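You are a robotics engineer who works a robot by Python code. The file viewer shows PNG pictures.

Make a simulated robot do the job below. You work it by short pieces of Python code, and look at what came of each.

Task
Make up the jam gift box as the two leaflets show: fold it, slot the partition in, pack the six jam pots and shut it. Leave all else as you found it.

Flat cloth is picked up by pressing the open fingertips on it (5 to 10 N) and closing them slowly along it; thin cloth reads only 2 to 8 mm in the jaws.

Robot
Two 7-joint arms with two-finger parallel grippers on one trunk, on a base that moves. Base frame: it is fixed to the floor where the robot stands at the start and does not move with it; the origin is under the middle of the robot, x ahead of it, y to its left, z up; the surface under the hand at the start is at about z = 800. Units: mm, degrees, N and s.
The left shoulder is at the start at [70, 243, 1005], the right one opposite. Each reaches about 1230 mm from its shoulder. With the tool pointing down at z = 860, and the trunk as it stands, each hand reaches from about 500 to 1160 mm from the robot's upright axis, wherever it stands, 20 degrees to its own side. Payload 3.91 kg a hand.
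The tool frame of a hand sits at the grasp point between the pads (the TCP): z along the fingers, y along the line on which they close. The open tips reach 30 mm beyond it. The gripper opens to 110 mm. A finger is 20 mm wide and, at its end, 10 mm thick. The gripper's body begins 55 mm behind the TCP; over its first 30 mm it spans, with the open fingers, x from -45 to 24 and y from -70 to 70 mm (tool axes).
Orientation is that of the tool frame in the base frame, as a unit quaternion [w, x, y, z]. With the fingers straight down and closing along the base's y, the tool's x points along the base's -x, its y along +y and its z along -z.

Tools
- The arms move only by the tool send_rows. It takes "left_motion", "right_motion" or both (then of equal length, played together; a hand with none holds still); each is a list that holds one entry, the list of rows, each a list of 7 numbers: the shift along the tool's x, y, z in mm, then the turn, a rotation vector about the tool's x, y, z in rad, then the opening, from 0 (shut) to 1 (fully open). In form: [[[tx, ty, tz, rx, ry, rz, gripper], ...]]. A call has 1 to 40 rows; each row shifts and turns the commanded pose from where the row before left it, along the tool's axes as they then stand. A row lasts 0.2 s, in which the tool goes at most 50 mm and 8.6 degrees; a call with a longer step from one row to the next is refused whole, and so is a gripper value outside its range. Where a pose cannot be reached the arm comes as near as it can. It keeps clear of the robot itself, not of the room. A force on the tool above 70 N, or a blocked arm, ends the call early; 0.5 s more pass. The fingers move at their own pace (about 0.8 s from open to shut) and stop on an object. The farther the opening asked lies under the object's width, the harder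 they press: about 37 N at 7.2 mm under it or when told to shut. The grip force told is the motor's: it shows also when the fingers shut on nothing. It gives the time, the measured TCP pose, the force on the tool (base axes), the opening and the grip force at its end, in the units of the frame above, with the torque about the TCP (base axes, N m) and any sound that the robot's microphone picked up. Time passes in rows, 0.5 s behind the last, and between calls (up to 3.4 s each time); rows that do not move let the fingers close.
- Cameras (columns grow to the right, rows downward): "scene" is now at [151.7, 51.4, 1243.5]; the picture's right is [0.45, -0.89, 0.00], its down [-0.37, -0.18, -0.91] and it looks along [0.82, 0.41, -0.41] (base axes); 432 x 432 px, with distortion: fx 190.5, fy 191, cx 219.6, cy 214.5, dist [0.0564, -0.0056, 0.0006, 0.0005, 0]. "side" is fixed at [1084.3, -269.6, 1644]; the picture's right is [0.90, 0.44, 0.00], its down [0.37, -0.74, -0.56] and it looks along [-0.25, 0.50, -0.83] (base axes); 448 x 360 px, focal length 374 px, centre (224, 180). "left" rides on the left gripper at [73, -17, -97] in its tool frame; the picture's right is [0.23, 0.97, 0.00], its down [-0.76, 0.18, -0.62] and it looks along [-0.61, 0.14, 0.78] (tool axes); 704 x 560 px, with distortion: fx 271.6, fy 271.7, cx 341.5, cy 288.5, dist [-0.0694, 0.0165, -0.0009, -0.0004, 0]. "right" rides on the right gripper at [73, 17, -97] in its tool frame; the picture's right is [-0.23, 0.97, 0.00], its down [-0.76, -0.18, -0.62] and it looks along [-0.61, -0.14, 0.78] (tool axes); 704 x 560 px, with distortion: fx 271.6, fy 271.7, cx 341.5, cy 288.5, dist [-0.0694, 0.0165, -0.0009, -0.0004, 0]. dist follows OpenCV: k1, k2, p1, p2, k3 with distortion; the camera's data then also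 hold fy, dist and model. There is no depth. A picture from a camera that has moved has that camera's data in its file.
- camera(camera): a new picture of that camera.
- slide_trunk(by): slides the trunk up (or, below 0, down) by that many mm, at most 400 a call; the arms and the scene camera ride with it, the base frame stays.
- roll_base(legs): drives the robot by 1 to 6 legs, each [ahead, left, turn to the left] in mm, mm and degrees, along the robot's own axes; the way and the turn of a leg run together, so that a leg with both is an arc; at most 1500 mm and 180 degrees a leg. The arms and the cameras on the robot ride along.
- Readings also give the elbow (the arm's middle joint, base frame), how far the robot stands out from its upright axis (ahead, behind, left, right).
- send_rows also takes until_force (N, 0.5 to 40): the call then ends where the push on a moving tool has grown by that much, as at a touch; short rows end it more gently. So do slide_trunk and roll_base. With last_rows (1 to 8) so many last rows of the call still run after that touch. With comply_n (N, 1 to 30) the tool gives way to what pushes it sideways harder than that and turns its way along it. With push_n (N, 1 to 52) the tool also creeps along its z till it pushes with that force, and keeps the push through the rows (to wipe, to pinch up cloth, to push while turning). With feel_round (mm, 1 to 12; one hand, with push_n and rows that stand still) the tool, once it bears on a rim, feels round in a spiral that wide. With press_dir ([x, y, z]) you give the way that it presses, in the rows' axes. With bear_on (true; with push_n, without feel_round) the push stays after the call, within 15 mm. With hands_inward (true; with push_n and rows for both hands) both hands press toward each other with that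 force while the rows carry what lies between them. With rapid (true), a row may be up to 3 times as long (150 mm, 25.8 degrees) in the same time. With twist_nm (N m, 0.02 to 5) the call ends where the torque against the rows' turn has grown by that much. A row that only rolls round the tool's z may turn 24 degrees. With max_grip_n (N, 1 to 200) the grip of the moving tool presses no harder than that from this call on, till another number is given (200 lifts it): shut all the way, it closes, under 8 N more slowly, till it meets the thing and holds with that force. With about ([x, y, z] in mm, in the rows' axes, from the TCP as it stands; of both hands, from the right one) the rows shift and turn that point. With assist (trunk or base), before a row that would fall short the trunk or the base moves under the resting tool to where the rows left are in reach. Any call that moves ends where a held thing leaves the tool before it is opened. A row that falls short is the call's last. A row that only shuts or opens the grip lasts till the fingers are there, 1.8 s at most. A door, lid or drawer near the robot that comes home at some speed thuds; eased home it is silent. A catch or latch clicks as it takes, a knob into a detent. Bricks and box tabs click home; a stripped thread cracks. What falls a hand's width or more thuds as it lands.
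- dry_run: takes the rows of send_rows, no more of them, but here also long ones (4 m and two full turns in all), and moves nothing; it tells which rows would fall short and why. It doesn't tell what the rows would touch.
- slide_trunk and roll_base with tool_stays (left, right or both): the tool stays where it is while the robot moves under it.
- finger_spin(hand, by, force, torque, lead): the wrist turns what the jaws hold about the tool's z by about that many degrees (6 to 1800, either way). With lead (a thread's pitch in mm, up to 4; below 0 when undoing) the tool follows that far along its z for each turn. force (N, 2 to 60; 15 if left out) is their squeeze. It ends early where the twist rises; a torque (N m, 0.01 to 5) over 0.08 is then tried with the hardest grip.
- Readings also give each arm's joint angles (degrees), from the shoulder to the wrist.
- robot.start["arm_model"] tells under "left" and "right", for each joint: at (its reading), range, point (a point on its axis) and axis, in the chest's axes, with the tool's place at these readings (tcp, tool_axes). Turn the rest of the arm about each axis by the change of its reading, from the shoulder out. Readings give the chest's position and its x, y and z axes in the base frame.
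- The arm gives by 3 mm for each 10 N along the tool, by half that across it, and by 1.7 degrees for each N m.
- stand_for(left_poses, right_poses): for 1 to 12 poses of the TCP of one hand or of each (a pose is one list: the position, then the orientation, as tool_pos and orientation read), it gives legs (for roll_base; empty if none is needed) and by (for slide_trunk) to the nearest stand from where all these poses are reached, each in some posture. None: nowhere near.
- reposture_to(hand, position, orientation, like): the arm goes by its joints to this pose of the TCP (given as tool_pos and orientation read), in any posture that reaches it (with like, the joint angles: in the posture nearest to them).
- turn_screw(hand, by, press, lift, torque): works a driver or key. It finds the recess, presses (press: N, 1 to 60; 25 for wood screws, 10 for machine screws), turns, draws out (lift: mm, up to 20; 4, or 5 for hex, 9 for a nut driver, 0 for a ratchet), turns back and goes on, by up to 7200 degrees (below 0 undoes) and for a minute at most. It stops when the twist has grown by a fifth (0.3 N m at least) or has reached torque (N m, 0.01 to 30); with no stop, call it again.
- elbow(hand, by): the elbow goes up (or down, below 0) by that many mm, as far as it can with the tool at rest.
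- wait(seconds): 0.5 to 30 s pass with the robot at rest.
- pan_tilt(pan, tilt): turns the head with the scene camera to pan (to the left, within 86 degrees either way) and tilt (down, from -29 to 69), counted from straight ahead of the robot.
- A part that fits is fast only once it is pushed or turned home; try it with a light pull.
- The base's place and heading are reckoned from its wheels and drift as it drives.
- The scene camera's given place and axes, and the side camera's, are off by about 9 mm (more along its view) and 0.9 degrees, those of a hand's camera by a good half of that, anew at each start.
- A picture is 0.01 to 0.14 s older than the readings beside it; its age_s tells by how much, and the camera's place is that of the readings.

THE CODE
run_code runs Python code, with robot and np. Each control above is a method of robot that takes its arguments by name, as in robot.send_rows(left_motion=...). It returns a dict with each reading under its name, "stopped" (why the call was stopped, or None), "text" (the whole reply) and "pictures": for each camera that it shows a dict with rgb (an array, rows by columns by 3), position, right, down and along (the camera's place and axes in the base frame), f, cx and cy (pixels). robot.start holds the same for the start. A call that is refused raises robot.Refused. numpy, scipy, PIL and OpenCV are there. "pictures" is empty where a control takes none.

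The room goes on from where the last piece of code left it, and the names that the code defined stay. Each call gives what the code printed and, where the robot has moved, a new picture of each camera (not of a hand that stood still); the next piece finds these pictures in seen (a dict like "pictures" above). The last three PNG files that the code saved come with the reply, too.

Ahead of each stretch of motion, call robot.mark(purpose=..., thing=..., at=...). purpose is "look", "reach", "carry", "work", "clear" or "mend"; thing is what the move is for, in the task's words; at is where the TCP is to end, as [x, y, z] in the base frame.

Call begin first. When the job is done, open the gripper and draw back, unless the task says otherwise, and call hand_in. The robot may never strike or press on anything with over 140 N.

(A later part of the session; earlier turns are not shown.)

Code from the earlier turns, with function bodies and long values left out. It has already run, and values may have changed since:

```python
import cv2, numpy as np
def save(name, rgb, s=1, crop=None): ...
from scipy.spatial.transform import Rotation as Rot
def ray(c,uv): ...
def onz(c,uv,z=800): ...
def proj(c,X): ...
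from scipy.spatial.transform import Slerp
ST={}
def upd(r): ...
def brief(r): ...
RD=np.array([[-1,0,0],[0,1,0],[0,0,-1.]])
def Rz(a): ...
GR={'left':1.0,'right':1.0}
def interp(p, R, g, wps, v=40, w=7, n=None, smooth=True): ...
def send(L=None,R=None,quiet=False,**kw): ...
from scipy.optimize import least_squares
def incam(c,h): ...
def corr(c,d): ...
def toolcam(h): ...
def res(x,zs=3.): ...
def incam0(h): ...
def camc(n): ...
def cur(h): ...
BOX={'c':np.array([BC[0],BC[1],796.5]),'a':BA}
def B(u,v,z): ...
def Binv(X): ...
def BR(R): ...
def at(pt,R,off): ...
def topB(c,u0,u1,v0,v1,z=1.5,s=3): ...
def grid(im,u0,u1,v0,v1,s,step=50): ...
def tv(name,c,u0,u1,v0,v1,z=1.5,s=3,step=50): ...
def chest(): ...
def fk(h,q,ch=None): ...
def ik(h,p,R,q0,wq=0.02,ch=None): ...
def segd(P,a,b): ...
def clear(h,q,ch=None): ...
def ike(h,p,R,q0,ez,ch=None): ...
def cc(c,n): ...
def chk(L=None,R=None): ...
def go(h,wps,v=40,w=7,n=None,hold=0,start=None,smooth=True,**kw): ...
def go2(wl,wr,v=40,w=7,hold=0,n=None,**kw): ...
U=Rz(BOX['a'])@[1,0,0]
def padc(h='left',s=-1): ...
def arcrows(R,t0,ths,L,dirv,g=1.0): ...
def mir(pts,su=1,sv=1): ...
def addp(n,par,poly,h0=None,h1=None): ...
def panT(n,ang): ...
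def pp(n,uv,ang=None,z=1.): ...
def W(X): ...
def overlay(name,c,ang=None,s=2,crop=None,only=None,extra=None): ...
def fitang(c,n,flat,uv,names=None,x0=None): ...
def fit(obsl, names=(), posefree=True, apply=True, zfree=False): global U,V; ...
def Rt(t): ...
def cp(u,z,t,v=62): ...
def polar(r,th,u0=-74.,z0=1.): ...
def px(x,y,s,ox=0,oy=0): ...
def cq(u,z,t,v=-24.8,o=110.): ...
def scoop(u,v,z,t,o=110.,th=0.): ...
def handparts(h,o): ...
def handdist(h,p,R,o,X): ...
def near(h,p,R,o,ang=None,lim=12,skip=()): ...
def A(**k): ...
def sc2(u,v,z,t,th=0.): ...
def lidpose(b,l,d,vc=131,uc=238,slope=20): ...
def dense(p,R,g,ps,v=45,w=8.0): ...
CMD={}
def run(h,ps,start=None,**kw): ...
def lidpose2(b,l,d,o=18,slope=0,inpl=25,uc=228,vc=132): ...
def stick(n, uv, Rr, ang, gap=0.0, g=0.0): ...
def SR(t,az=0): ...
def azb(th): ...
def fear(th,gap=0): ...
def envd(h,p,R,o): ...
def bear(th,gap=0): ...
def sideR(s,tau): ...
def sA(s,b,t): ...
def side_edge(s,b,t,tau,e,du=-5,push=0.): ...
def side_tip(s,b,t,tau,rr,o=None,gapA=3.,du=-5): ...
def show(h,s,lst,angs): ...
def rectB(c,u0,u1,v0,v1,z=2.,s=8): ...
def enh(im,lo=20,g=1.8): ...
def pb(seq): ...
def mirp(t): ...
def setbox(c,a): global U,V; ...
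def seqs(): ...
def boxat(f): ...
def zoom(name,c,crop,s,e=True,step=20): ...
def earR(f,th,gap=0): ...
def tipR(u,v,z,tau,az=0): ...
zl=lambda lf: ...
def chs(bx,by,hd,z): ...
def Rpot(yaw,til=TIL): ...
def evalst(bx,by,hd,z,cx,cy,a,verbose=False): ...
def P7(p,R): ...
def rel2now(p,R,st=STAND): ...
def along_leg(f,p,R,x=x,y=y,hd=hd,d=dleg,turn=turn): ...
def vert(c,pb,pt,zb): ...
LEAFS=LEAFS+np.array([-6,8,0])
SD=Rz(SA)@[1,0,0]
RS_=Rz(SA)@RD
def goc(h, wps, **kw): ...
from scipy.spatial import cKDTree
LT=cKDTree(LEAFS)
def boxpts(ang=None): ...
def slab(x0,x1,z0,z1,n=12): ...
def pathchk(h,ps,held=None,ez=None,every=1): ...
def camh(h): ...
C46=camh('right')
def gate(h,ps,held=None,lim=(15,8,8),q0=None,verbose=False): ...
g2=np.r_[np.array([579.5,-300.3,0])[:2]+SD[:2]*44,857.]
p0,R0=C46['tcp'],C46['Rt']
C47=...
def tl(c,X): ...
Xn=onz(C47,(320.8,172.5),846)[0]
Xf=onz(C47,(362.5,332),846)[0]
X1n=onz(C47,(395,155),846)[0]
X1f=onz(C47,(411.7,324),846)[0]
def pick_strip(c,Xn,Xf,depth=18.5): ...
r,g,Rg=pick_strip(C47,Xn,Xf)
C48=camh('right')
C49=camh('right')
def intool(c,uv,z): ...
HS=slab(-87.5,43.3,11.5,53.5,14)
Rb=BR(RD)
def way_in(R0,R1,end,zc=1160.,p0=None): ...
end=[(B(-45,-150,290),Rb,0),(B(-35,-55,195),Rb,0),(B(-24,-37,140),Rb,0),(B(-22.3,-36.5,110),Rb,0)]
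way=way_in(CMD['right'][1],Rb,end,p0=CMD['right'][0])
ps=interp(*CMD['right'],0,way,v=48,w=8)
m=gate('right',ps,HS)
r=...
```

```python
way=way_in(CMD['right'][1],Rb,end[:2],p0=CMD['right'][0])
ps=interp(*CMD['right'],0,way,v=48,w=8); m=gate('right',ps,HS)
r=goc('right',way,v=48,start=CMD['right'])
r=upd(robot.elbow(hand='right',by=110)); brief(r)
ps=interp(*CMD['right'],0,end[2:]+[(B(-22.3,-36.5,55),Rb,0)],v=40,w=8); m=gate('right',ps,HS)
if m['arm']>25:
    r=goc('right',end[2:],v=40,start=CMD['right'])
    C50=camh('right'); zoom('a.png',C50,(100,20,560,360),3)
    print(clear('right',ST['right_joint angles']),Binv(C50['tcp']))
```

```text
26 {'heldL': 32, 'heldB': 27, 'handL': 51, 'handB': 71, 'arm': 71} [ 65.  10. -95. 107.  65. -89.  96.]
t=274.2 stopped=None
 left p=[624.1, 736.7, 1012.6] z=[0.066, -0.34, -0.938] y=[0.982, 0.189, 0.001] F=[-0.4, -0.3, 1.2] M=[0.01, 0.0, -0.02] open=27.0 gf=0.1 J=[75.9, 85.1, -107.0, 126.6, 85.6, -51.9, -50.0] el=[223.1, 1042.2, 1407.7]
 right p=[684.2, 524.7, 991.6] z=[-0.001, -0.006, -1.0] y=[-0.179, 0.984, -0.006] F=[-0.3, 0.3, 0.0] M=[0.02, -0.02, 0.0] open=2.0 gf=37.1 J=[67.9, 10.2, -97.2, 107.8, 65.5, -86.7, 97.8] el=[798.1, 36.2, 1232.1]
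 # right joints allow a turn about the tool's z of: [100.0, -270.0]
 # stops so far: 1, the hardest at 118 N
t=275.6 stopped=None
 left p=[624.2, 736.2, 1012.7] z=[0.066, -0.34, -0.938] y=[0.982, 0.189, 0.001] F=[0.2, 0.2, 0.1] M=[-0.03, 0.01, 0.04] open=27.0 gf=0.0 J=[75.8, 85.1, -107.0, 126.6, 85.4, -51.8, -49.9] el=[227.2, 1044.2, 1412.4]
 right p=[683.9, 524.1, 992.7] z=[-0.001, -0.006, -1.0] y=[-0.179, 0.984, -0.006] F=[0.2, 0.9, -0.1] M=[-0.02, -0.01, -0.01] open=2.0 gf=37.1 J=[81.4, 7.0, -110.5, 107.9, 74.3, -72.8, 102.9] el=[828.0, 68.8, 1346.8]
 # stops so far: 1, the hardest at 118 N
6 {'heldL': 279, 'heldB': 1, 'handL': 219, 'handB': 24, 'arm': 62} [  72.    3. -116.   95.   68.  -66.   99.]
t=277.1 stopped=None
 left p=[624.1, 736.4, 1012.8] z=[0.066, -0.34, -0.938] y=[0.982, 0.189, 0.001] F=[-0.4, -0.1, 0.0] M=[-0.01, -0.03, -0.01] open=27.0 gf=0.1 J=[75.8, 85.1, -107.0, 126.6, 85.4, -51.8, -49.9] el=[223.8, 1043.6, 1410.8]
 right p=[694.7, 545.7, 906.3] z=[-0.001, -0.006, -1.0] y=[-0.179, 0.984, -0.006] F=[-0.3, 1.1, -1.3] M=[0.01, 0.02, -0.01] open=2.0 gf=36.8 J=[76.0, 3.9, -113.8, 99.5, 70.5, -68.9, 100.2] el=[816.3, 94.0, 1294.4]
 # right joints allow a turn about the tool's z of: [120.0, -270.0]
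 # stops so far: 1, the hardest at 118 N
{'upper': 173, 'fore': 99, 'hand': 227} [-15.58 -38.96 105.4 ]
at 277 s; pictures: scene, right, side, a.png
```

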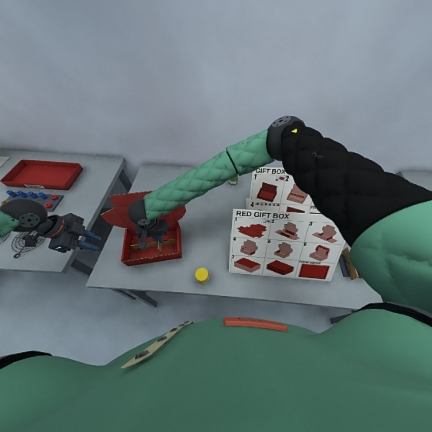

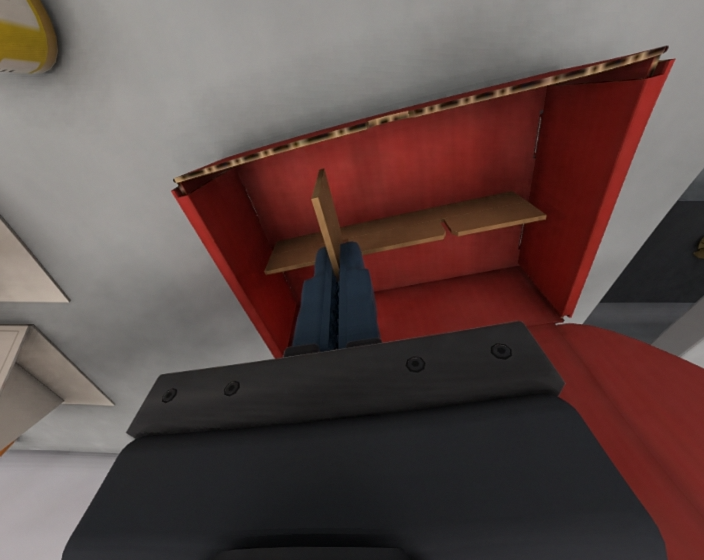

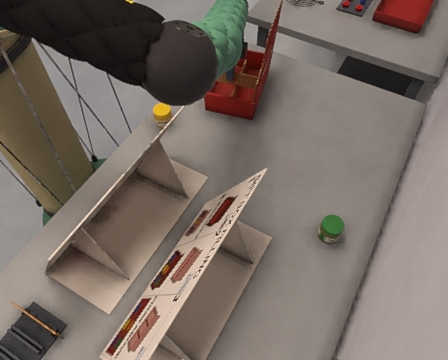

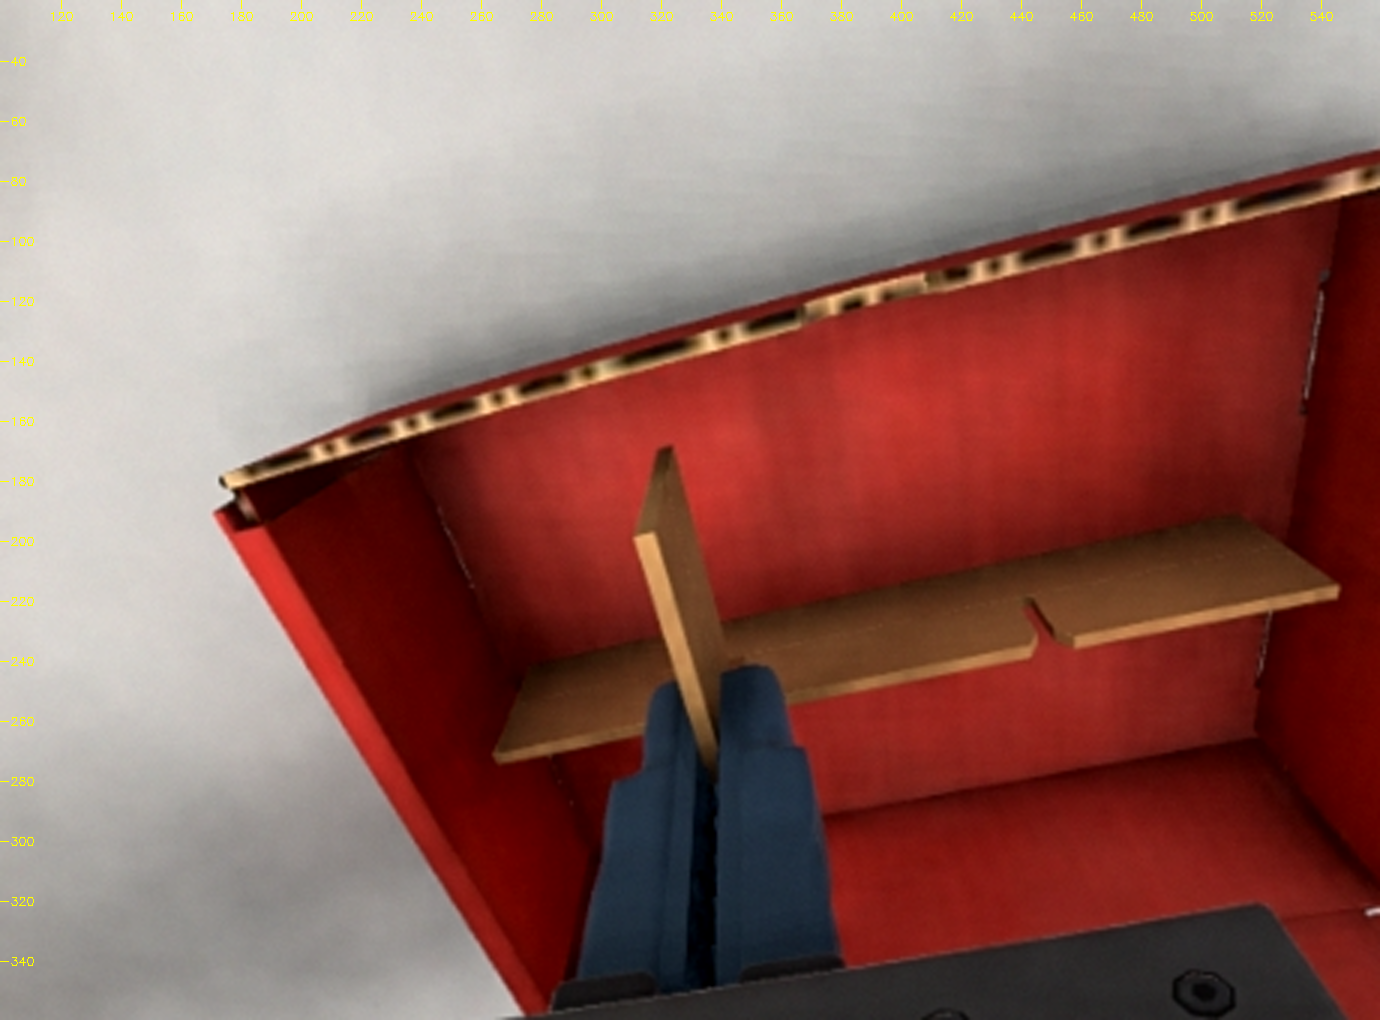

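```python
def fitlong(c,obsl,x0=None,free=True):
    # points (a along the strip, t across, h up) ; returns centre on the floor, yaw, length, height
    def P(x,o):
        a,t,hh=o; a=np.sign(a)*x[4]/2 if abs(a)>90 else a
        return x[:3]+Rz(x[3])@[t,a,hh*x[5]]
    def f(x): return np.r_[np.ravel([proj(c,P(x,o))[0]-uv for o,uv in obsl]),(x[2]-803.2)*0.3,(x[4]-199)*0.5,(x[5]-42)*0.3]
    s=least_squares(f,np.r_[B(0,0,2.2),BOX['a'],199,42]); print(np.round(s.x,2),np.round(s.fun,1)); return s.x
ol=[((0,0,0),0)]
ol=[((-99.5,0,1),(265.7,271.5)),((99.5,0,1),(545.5,216.7)),((31.5,0,1),(442.7,236.7)),((41.5,0,1),(457,233.6)),((-99.5,-1.5,0),(275.5,242)),((99.5,-1.5,0),(511.5,191))]
x=fitlong(C50,ol)
slot=x[:3]+Rz(x[3])@[0,-36.5,x[5]]; print('slot in tool',tl(C50,slot),'yaw',x[3],np.degrees(np.arctan2(-C50['Rt'][1,0],-C50['Rt'][0,0])))
obs=[(C50,'front',(-142,-113),(174.5,180)),(C50,'front',(-142,113),(666,48.5)),(C50,'outR',(-75,-185),(173,190.5)),(C50,'outL',(-75,185),(672.5,60)),(C50,'outL',(75,185),(570,316.5)),(C50,'inL',(69,259),(518,266))]
fit(obs,['front'],zfree=True,apply=False); fit(obs,['front']); print(Binv(x[:3]),x[3]-BOX['a'],Binv(C50['tcp']))
```

```text
[705.88 583.63 799.09  10.61 197.97  44.29] [-0.8  0.7 -1.  -0.2 -0.  -0.3  0.5 -0.1  0.3 -0.3  1.1  0.4 -1.2 -0.5
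  0.7]
slot in tool [-18.86  -0.62  63.03] yaw 10.614226966233241 10.375913041392709
shift [ 2.22 -0.21 -0.27 -2.12] {'front': 85.4} res [0.6 0.8 0.2 0.7 0.6 4.8]
shift [ 2.25 -1.59 -0.33 -0.  ] {'front': 85.5} res [5.2 2.5 4.8 1.7 1.8 3.3]
[ 1.54 -1.64 -1.91] 0.04709302101303159 [-17.28 -37.07 105.4 ]
at 277 s; pictures: none, as the robot has not moved
```

```python
robot.mark(purpose='work',thing='first short partition strip into the long one',at=B(-21,-38,55).round().tolist())
rows=[[2.8,-0.2,2,0,0,0,0],[0,0,3,0,0,0,0]]+[[0,0,4,0,0,0,0]]*11+[[0,0,2,0,0,0,0]]*4
r=send(R=rows,until_force=3)
C51=camh('right'); print(Binv(C51['tcp'])); zoom('a.png',C51,(60,0,704,400),2.1);
```

```text
t=280.2 stopped=stopped in row 13 (right hand): the force on the tool changed by as much as was asked; the commanded pose now lies on the row's line, as far along as the tool got
 left p=[624.2, 736.6, 1012.6] z=[0.066, -0.34, -0.938] y=[0.982, 0.189, 0.001] F=[0.0, 0.1, -0.4] M=[-0.01, 0.03, 0.04] open=27.0 gf=0.2 J=[75.9, 85.1, -107.0, 126.7, 85.5, -51.9, -49.9] el=[226.6, 1043.9, 1409.5]
 right p=[690.4, 545.3, 864.3] z=[-0.001, -0.006, -1.0] y=[-0.179, 0.984, -0.006] F=[0.3, 0.4, -0.6] M=[-0.01, 0.0, 0.0] open=2.0 gf=36.9 J=[73.4, 3.2, -115.6, 96.7, 68.4, -67.1, 99.8] el=[808.8, 101.2, 1267.8]
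 # right joints allow a turn about the tool's z of: [120.0, -270.0]
 # stops so far: 1, the hardest at 118 N
 # stopped in row 13 (right hand): the force on the tool changed by as much as was asked; the commanded pose now lies on the row's line, as far along as the tool got
[-22.36 -36.75  63.22]
at 280 s; pictures: scene, right, side, a.png
```

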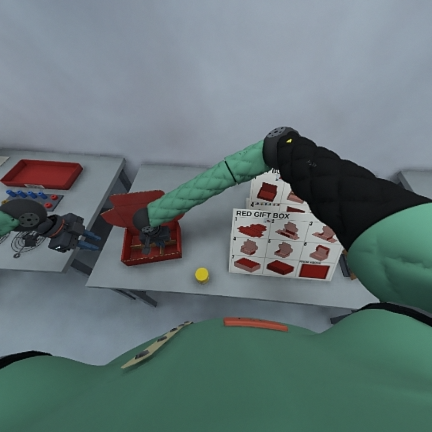

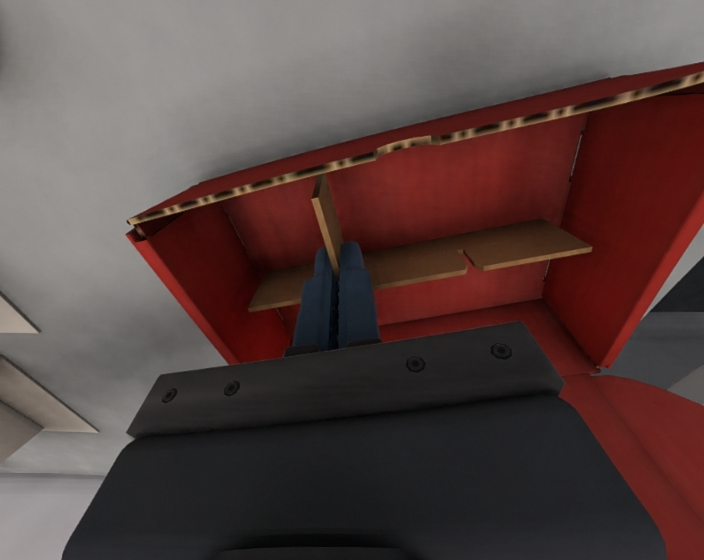

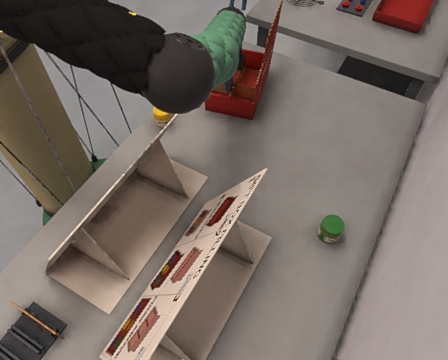

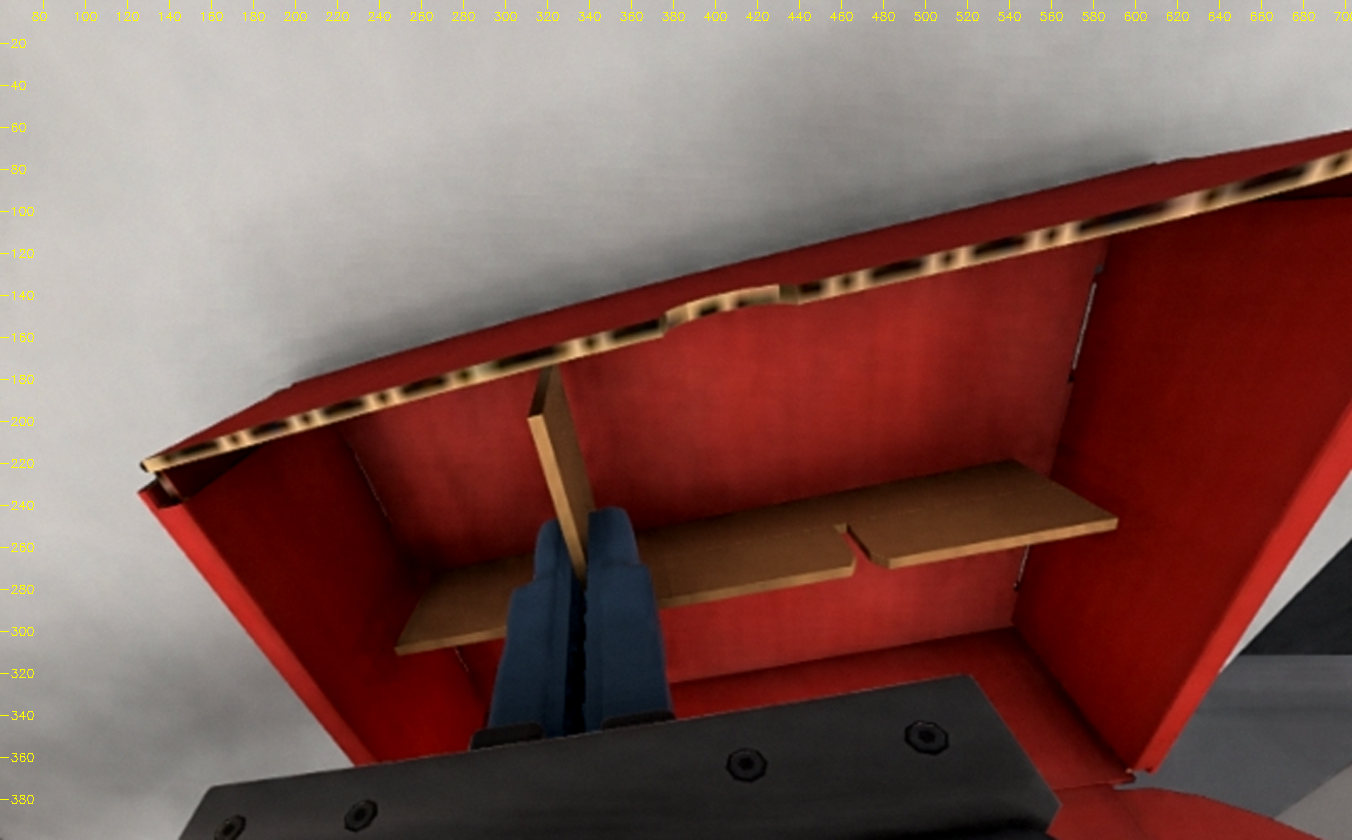

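```python
ol=[((-99.5,0,1),(248.5,309.5)),((99.5,0,1),(591,247.5)),((31.5,0,1),(465,271)),((41.5,0,1),(482.5,267)),((-99.5,-1.5,0),(262.5,272.5)),((99.5,-1.5,0),(542.5,218))]
x=fitlong(C51,ol); slot=x[:3]+Rz(x[3])@[0,-36.5,x[5]]; print('slot top in tool',tl(C51,slot))
r=send(R=[[0,0,2,0,0,0,0]]*7,until_force=7)
C52=camh('right'); print(Binv(C52['tcp'])); zoom('a.png',C52,(60,0,704,400),2.1);
```

```text
[699.71 582.4  803.29  10.57 197.06  40.88] [ 0.2  0.5 -2.1  1.4 -1.1  0.6 -0.3  1.3  0.5 -1.6  3.6 -3.   0.  -1.
 -0.3]
slot top in tool [-17.67  -1.27  20.01]
t=281.8 stopped=None
 left p=[624.1, 736.3, 1013.0] z=[0.066, -0.34, -0.938] y=[0.982, 0.189, 0.001] F=[0.9, -0.6, 0.0] M=[-0.03, 0.03, -0.03] open=27.0 gf=0.0 J=[75.9, 85.1, -107.0, 126.7, 85.5, -51.9, -49.9] el=[226.6, 1043.9, 1409.5]
 right p=[689.6, 545.1, 852.5] z=[-0.001, -0.006, -1.0] y=[-0.179, 0.984, -0.006] F=[-0.8, 0.1, 5.8] M=[-0.03, 0.1, 0.0] open=2.0 gf=36.9 J=[72.5, 3.0, -115.9, 95.7, 67.9, -66.7, 99.4] el=[804.0, 101.5, 1262.3]
 # right joints allow a turn about the tool's z of: [120.0, -270.0]
 # stops so far: 1, the hardest at 118 N
[-21.35 -37.03  51.74]
at 282 s; pictures: scene, right, side, a.png
```

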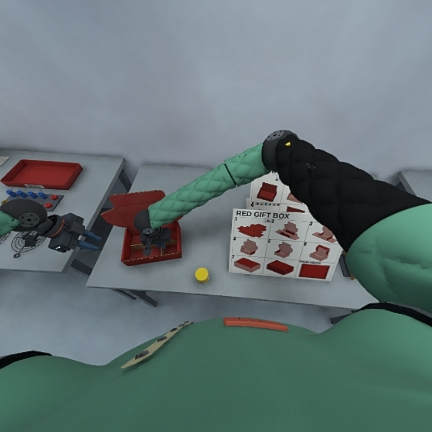

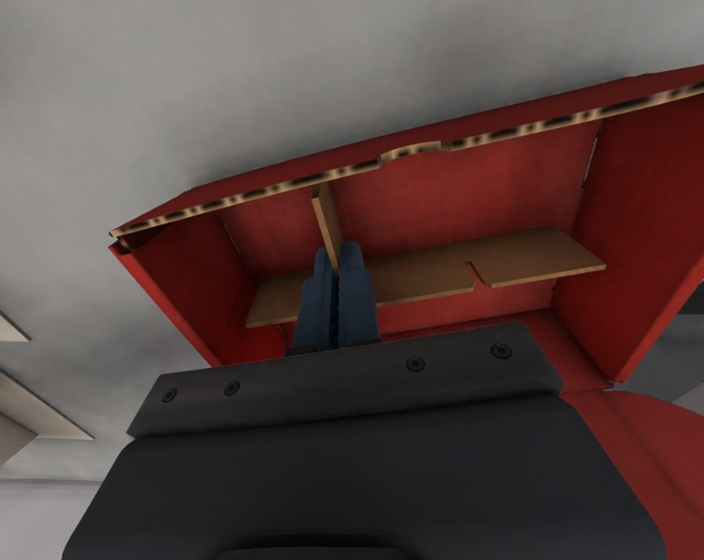

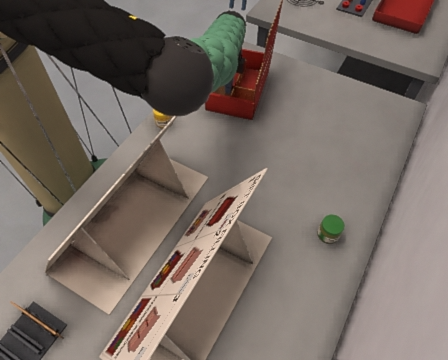

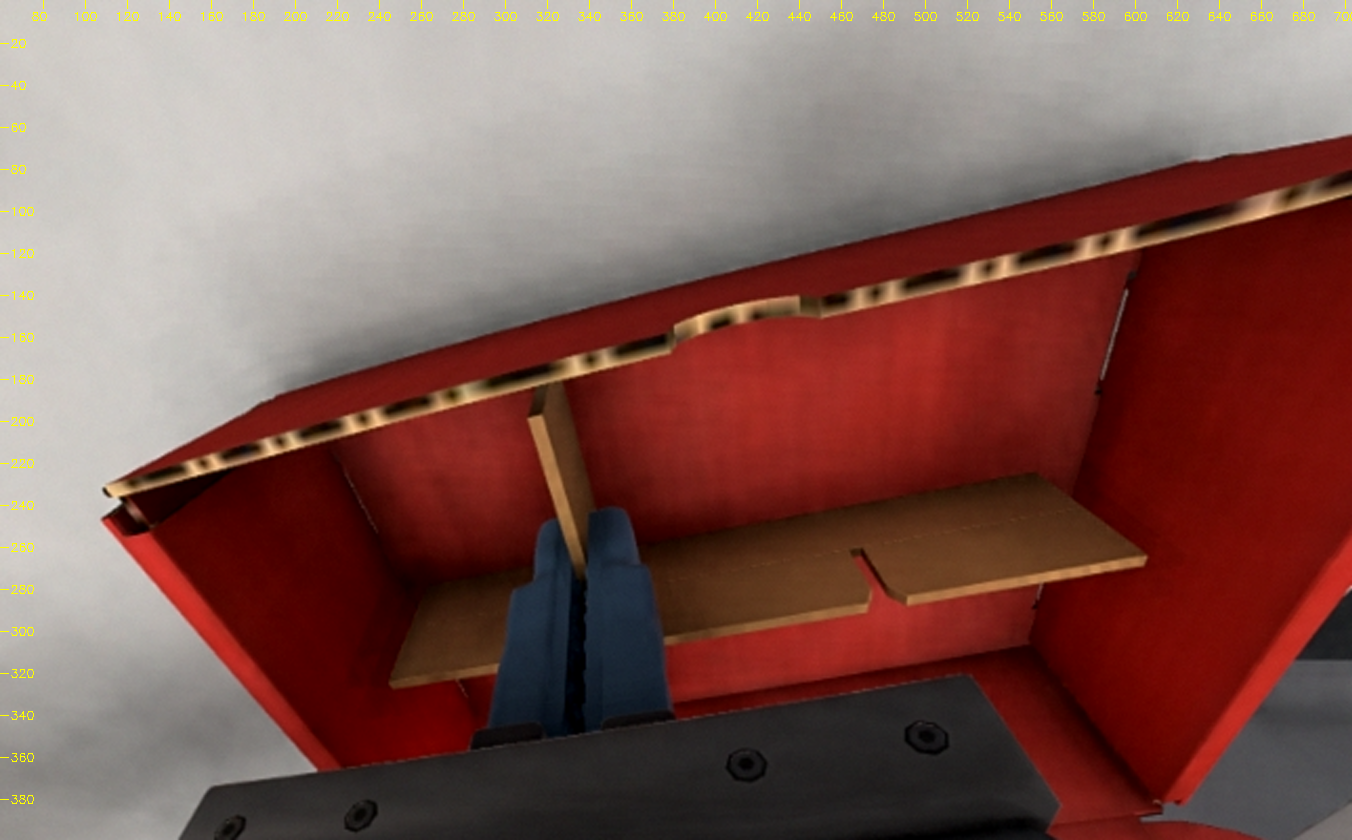

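```python
ol=[((-99.5,0,1),(246,325.5)),((99.5,0,1),(605,266)),((31.5,0,1),(472,289)),((41.5,0,1),(491,285)),((-99.5,-1.5,0),(260,281)),((99.5,-1.5,0),(552.5,224.5))]
x=fitlong(C52,ol); slot=x[:3]+Rz(x[3])@[0,-36.5,x[5]]; print('slot top in tool',tl(C52,slot),Binv(x[:3]))
p0,R0=C52['tcp'],C52['Rt']
robot.mark(purpose='clear',thing='first short partition strip',at=(p0+[0,0,60]).round().tolist())
r=send(R=[[0,0,-0.7,0,0,0,0.05],[0,0,-0.7,0,0,0,0.11],[0,0,0,0,0,0,0.16]],quiet=True)
g1=np.r_[X1n[:2]+SD[:2]*43,857.]; print(g1)
def way_out(R0,R1,end,zc=1138.,g=0.2):
    sl=Slerp([0,1],Rot.from_matrix(np.array([R0,R1]))); f=lambda t: sl(t).as_matrix()
    return [(B(-40,-150,270),f(0.1),g),(np.array([735,280,zc-3]),f(0.25),g),(np.array([780,40,zc]),f(0.5),g),(np.array([765,-140,zc]),f(0.7),g)]+end
C53=camh('right'); p0,R0=C53['tcp'],C53['Rt']
way=[(p0+[0,0,50],R0,0.17),(B(-30,-55,185),R0,0.2)]+way_out(R0,RS_,[(np.array([680,-285,1110.]),RS_,0.2),(np.array([612,-290,990.]),RS_,0.2),(np.array([g1[0]-8,g1[1]-6,905]),RS_,0.2)])
ps=interp(p0,R0,GR['right'],way,v=48,w=8); m=gate('right',ps)
print(handdist('right',g1,RS_,20,LEAFS))
save('a.png',enh(C53['rgb'])[100:380,200:640],3)
```

```text
[703.41 583.15 800.39  10.32 197.86  44.17] [-1.2  0.9 -0.8 -0.4 -0.2 -0.4  0.   0.3  1.3 -0.7  1.3  0.4 -0.8 -0.6
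  0.7]
slot top in tool [-20.24  -1.03   8.14] [-0.98 -1.65 -0.61]
[ 624.72 -261.31  857.  ]
29 {'heldL': 999, 'heldB': 999, 'handL': 18, 'handB': 37, 'arm': 68} [  90.   99. -137.  124.   59.  -53.   47.]
{'tip+': np.float64(64.8054699534622), 'tip-': np.float64(94.46485143417694), 'fin+': np.float64(56.74930416127947), 'fin-': np.float64(93.74930416127947), 'body': np.float64(11.785938464104206), 'housing': np.float64(15.804255615516567), 'cam': np.float64(70.39270783111459), 'flange': np.float64(42.104587707144674), 'wrist': np.float64(44.975761621427225)}
at 284 s; pictures: scene, right, side, a.png
```

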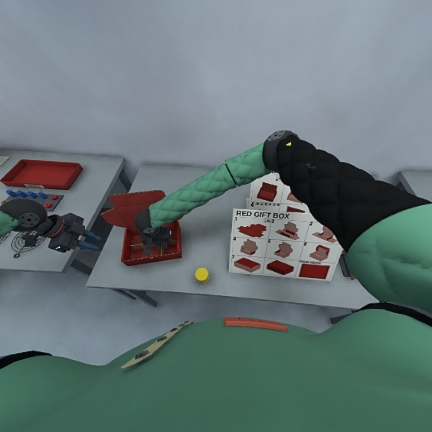

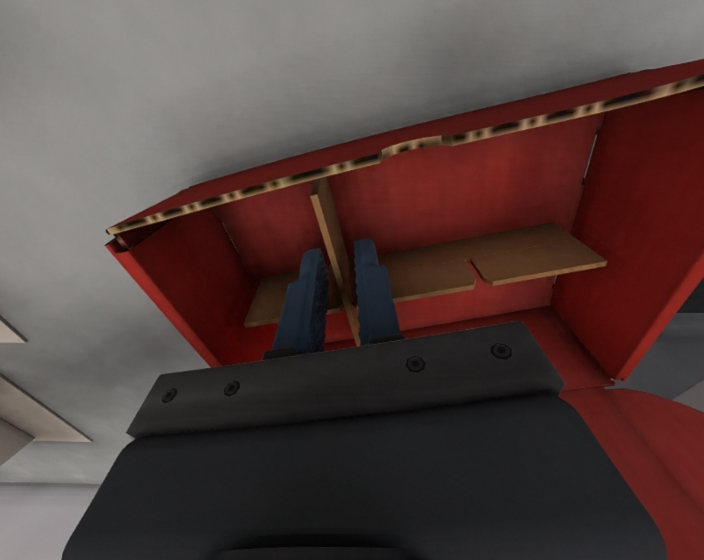

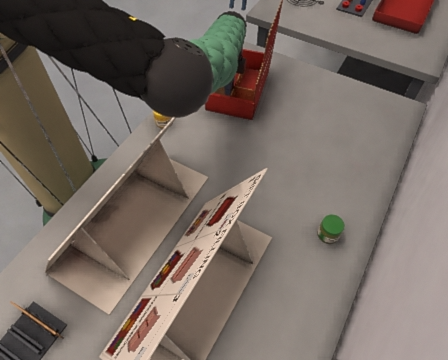

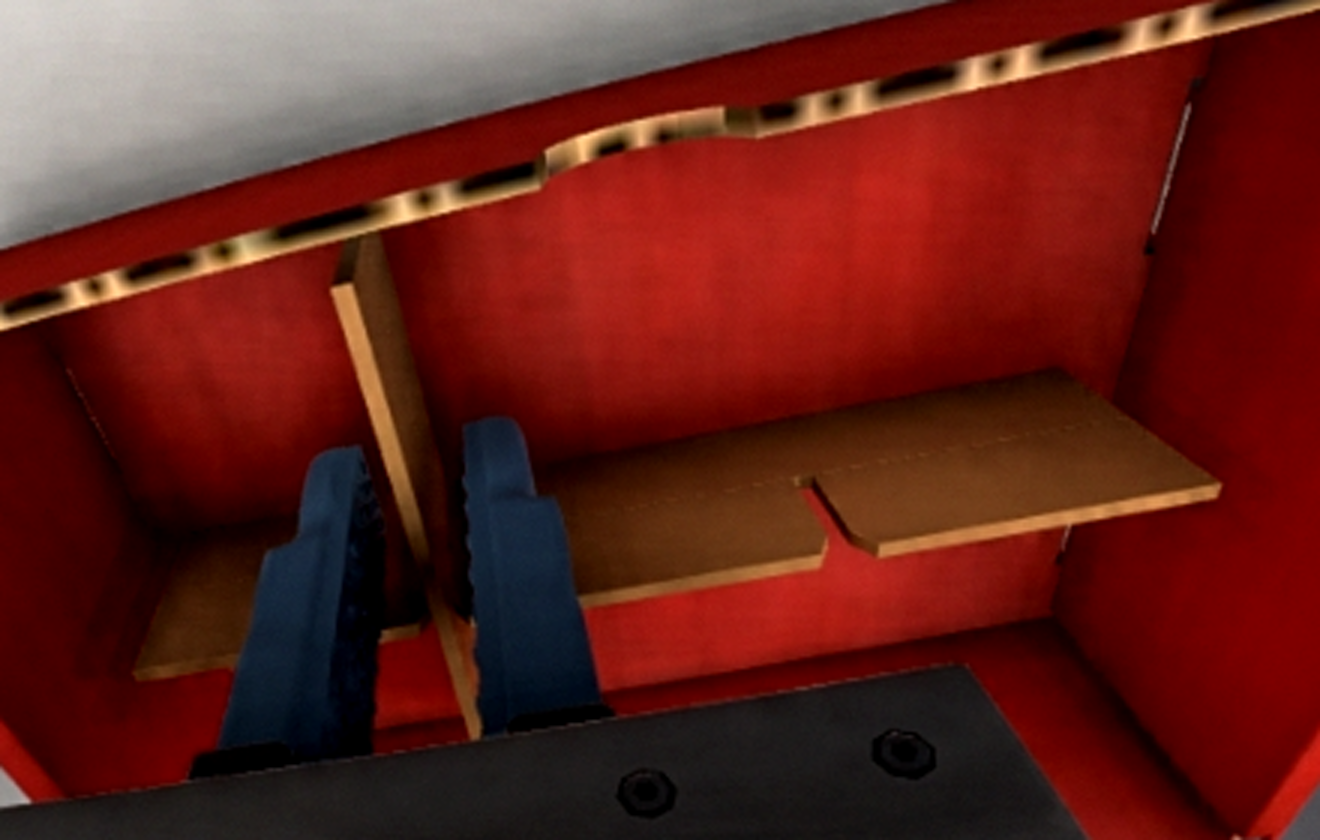

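```python
robot.mark(purpose='reach',thing='second short partition strip',at=g1.round().tolist())
r=goc('right',way,v=48,start=(p0,R0))
C54=camh('right'); zoom('a.png',C54,(250,60,470,350),3.3,step=10); print(C54['tcp'])
```

```text
t=292.1 stopped=None
 left p=[624.1, 735.5, 1014.5] z=[0.066, -0.338, -0.939] y=[0.981, 0.192, 0.0] F=[0.7, 0.0, 0.7] M=[0.01, 0.01, 0.01] open=27.0 gf=0.0 J=[75.0, 84.6, -107.1, 125.4, 86.0, -51.1, -50.9] el=[227.7, 1045.2, 1411.8]
 right p=[620.0, -271.0, 908.2] z=[-0.0, -0.002, -1.0] y=[0.042, 0.999, -0.002] F=[1.0, 0.9, 0.7] M=[-0.05, 0.01, 0.0] open=22.6 gf=0.0 J=[88.7, 98.6, -136.2, 124.3, 58.1, -52.2, 47.7] el=[324.8, -519.7, 1420.4]
 # right joints allow a turn about the tool's z of: [120.0, -220.0]
 # stops so far: 1, the hardest at 118 N
[ 621.14 -270.16  910.  ]
at 292 s; pictures: scene, right, side, a.png
```

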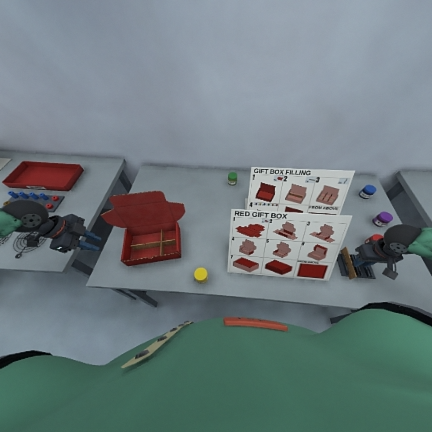

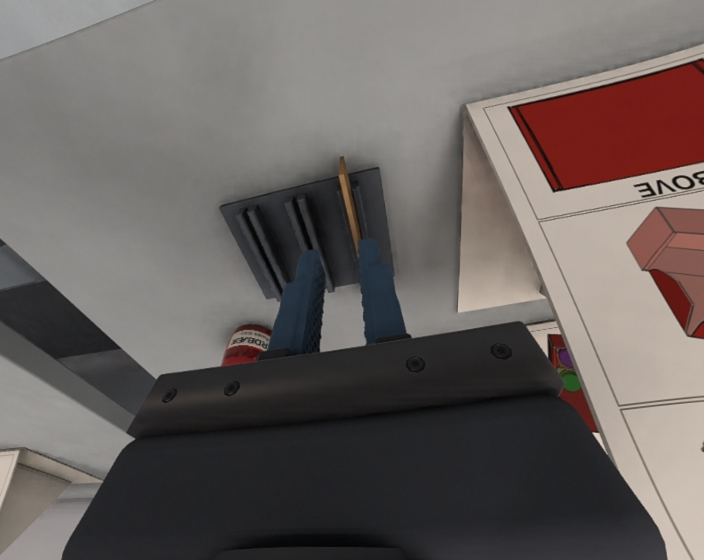

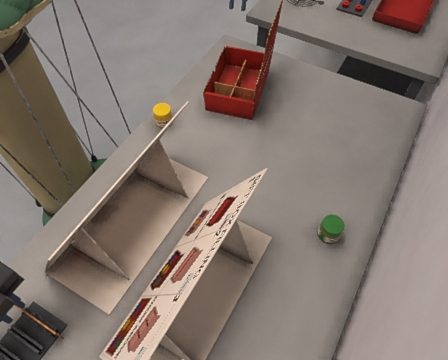

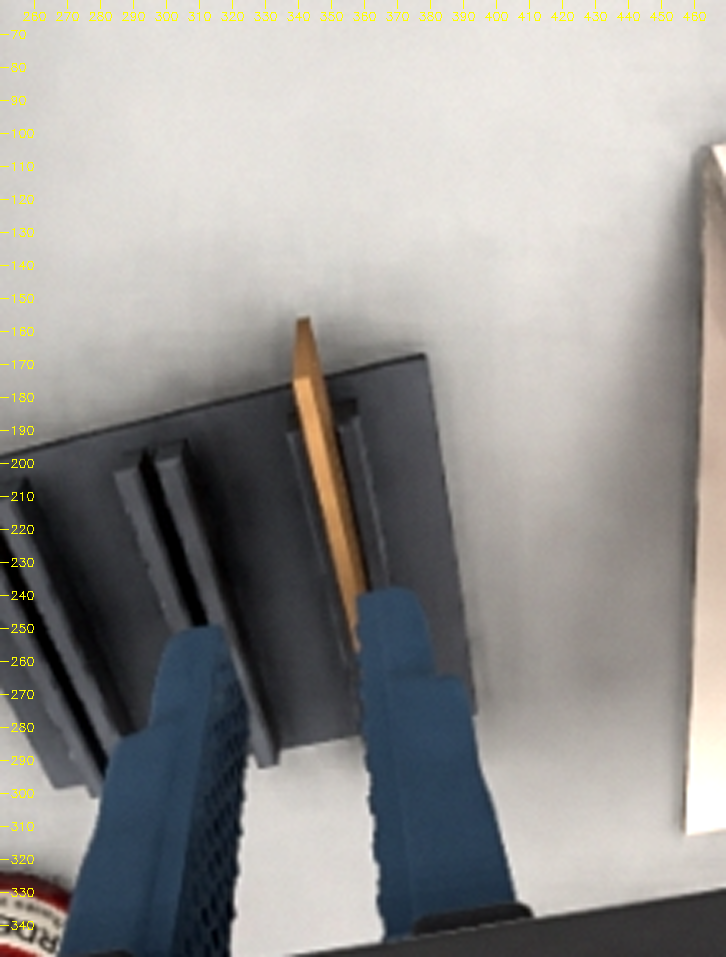

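```python
Xn=onz(C54,(341,174.5),846)[0]; Xm=onz(C54,(355.7,245),846)[0]; print(Xn,Xm,np.degrees(np.arctan2(*(Xm-Xn)[[1,0]])), onz(C54,(466,103),801)[0])
d=Rz(-2.85)@[1,0,0]; Rg=Rz(-2.85)@RD; g=Xn+d*43+[0,0.6,0]; g[2]=857.5; p0=C54['tcp']
ps=[(np.r_[(p0[:2]+g[:2]*2)/3,p0[2]-8],Rg,.2),(np.r_[g[:2],886],Rg,.2),(np.r_[g[:2],871],Rg,.18),(np.r_[g[:2],861],Rg,.16),(g,Rg,.12)]+[(g,Rg,0.)]*3
r=run('right',ps,start=(p0,C54['Rt']),max_grip_n=30)
if r['right_opening']>1:
    robot.mark(purpose='carry',thing='second short partition strip into the box',at=B(-21,35,55).round().tolist())
    r=run('right',[(g+[0,y,z],Rg,0.) for y,z in ((0,4),(0,14),(-2,30),(-8,50))],start=CMD['right'])
C55=camh('right'); zoom('a.png',C55,(280,140,400,300),6,step=10);
```

```text
[ 585.39 -259.89  846.  ] [ 634.17 -263.01  846.  ] -3.6556812658903324 [ 574.22 -170.97  801.  ]
t=294.8 stopped=None
 left p=[624.4, 735.2, 1013.8] z=[0.066, -0.338, -0.939] y=[0.981, 0.192, 0.0] F=[0.1, 0.4, 1.0] M=[-0.02, -0.01, 0.01] open=27.0 gf=0.1 J=[74.0, 84.7, -105.7, 125.5, 86.0, -51.4, -50.9] el=[229.6, 1045.7, 1411.7]
 right p=[626.6, -261.0, 854.5] z=[0.002, -0.004, -1.0] y=[0.054, 0.999, -0.004] F=[0.8, -3.0, 1.1] M=[-0.11, 0.04, 0.11] open=2.2 gf=36.6 J=[84.4, 90.8, -139.0, 120.1, 54.4, -45.1, 55.9] el=[391.8, -512.2, 1416.0]
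 # left_mean force: [-0.03, -0.03, 0.06]
 # right_mean force: [0.16, -0.28, 0.72]
 # right joints allow a turn about the tool's z of: [110.0, -220.0]
 # stops so far: 1, the hardest at 118 N
t=296.5 stopped=None
 left p=[624.8, 735.1, 1014.3] z=[0.066, -0.338, -0.939] y=[0.981, 0.192, 0.0] F=[0.2, 0.1, -0.1] M=[0.01, 0.04, -0.05] open=27.0 gf=0.1 J=[72.2, 84.5, -104.3, 125.3, 85.7, -51.1, -51.0] el=[227.5, 1042.0, 1413.1]
 right p=[627.0, -267.0, 905.1] z=[0.002, -0.002, -1.0] y=[0.052, 0.999, -0.002] F=[-0.4, 0.0, 0.1] M=[0.02, -0.02, -0.03] open=2.2 gf=37.3 J=[80.7, 96.3, -129.6, 123.6, 58.2, -50.2, 50.0] el=[346.1, -516.1, 1431.5]
 # right joints allow a turn about the tool's z of: [120.0, -220.0]
 # stops so far: 1, the hardest at 118 N
at 296 s; pictures: scene, right, side, a.png
```

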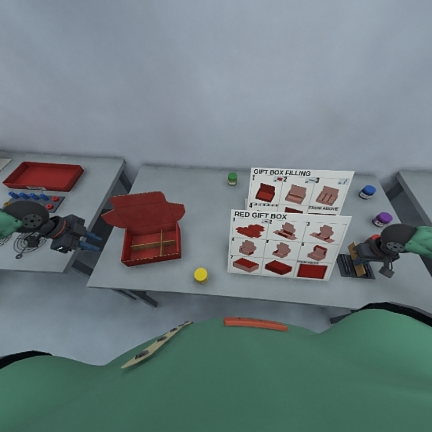

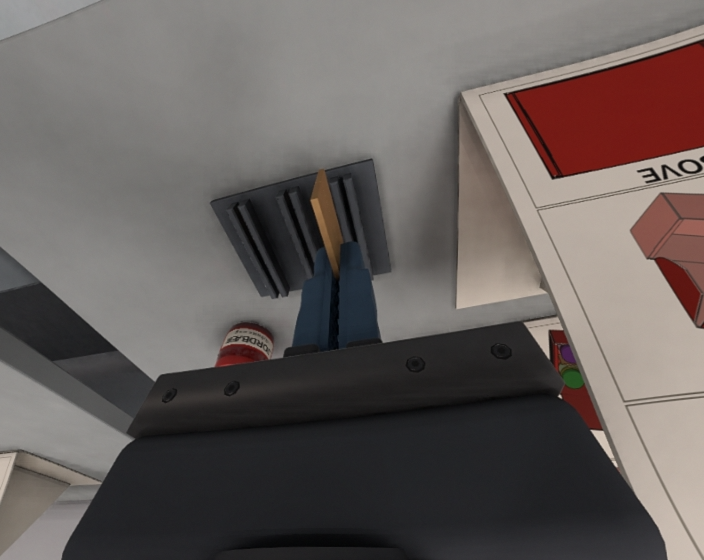

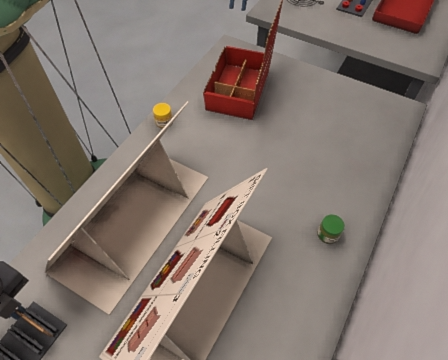

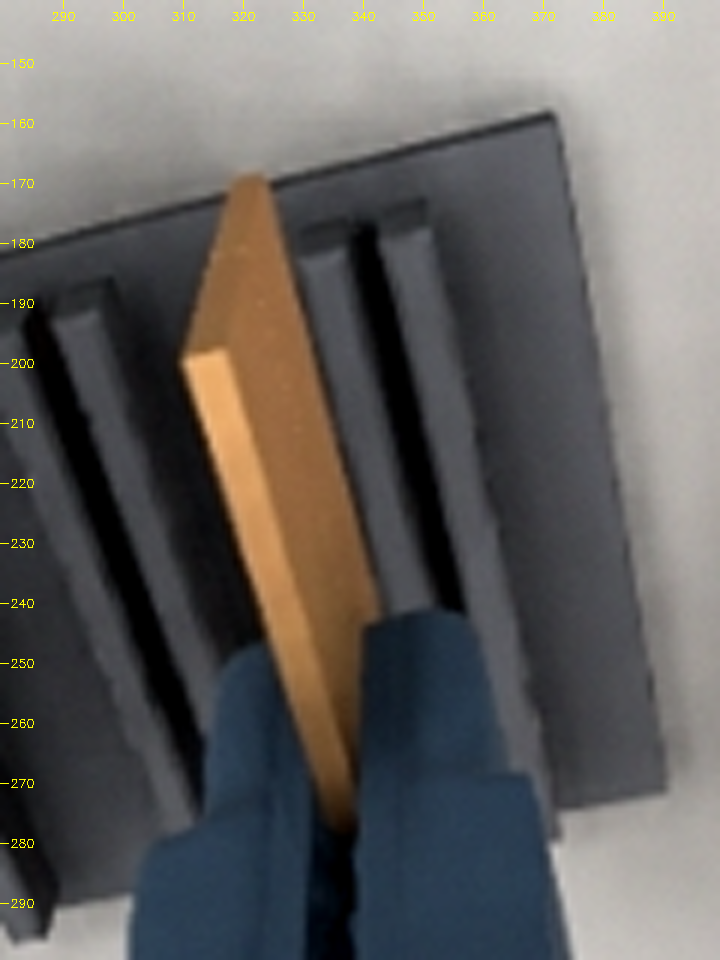

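```python
Rb=BR(RD); p0,R0=C55['tcp'],C55['Rt']
end=[(B(-45,-130,290),Rb,0),(B(-35,0,200),Rb,0),(B(-24,33,142),Rb,0),(B(-21.3,35,112),Rb,0)]
way=way_in(R0,Rb,end,p0=p0); way[0]=(np.array([620,-290,1005.]),way[0][1],0); way[1]=(np.array([675,-285,1136.]),way[1][1],0)
ps=interp(p0,R0,0,way,v=48,w=8); m=gate('right',ps+[(B(-21.3,35,55),Rb,0)],None); m2=gate('right',ps,HS)
if m2['heldL']>15 and m['arm']>20 and m2['heldB']>6 and m2['handB']>8 and m2['handL']>12:
    r=goc('right',way,v=48,start=(p0,R0))
    C56=camh('right'); zoom('a.png',C56,(100,20,560,360),3)
    print(clear('right',ST['right_joint angles']),Binv(C56['tcp']))
```

```text
30 {'heldL': 999, 'heldB': 999, 'handL': 22, 'handB': 24, 'arm': 57} [  67.   -3. -111.   86.   67.  -71.   95.]
29 {'heldL': 32, 'heldB': 11, 'handL': 22, 'handB': 42, 'arm': 86} [  70.   -3. -108.   90.   69.  -74.   97.]
t=303.3 stopped=None
 left p=[624.4, 737.4, 1011.7] z=[0.065, -0.342, -0.937] y=[0.982, 0.187, -0.001] F=[-0.4, 0.6, 0.0] M=[0.01, -0.03, -0.01] open=27.0 gf=0.0 J=[72.7, 85.0, -104.0, 126.5, 85.1, -51.9, -49.8] el=[226.0, 1045.0, 1410.6]
 right p=[679.1, 614.7, 915.3] z=[-0.002, 0.004, -1.0] y=[-0.177, 0.984, 0.004] F=[0.0, 0.2, -0.9] M=[-0.01, 0.0, -0.01] open=2.2 gf=37.2 J=[69.6, -0.7, -106.5, 93.4, 67.6, -75.7, 98.1] el=[789.2, 137.2, 1247.9]
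 # right joints allow a turn about the tool's z of: [110.0, -270.0]
 # stops so far: 1, the hardest at 118 N
{'upper': 118, 'fore': 87, 'hand': 294} [-20.74  32.02 113.47]
at 303 s; pictures: scene, right, side, a.png
```

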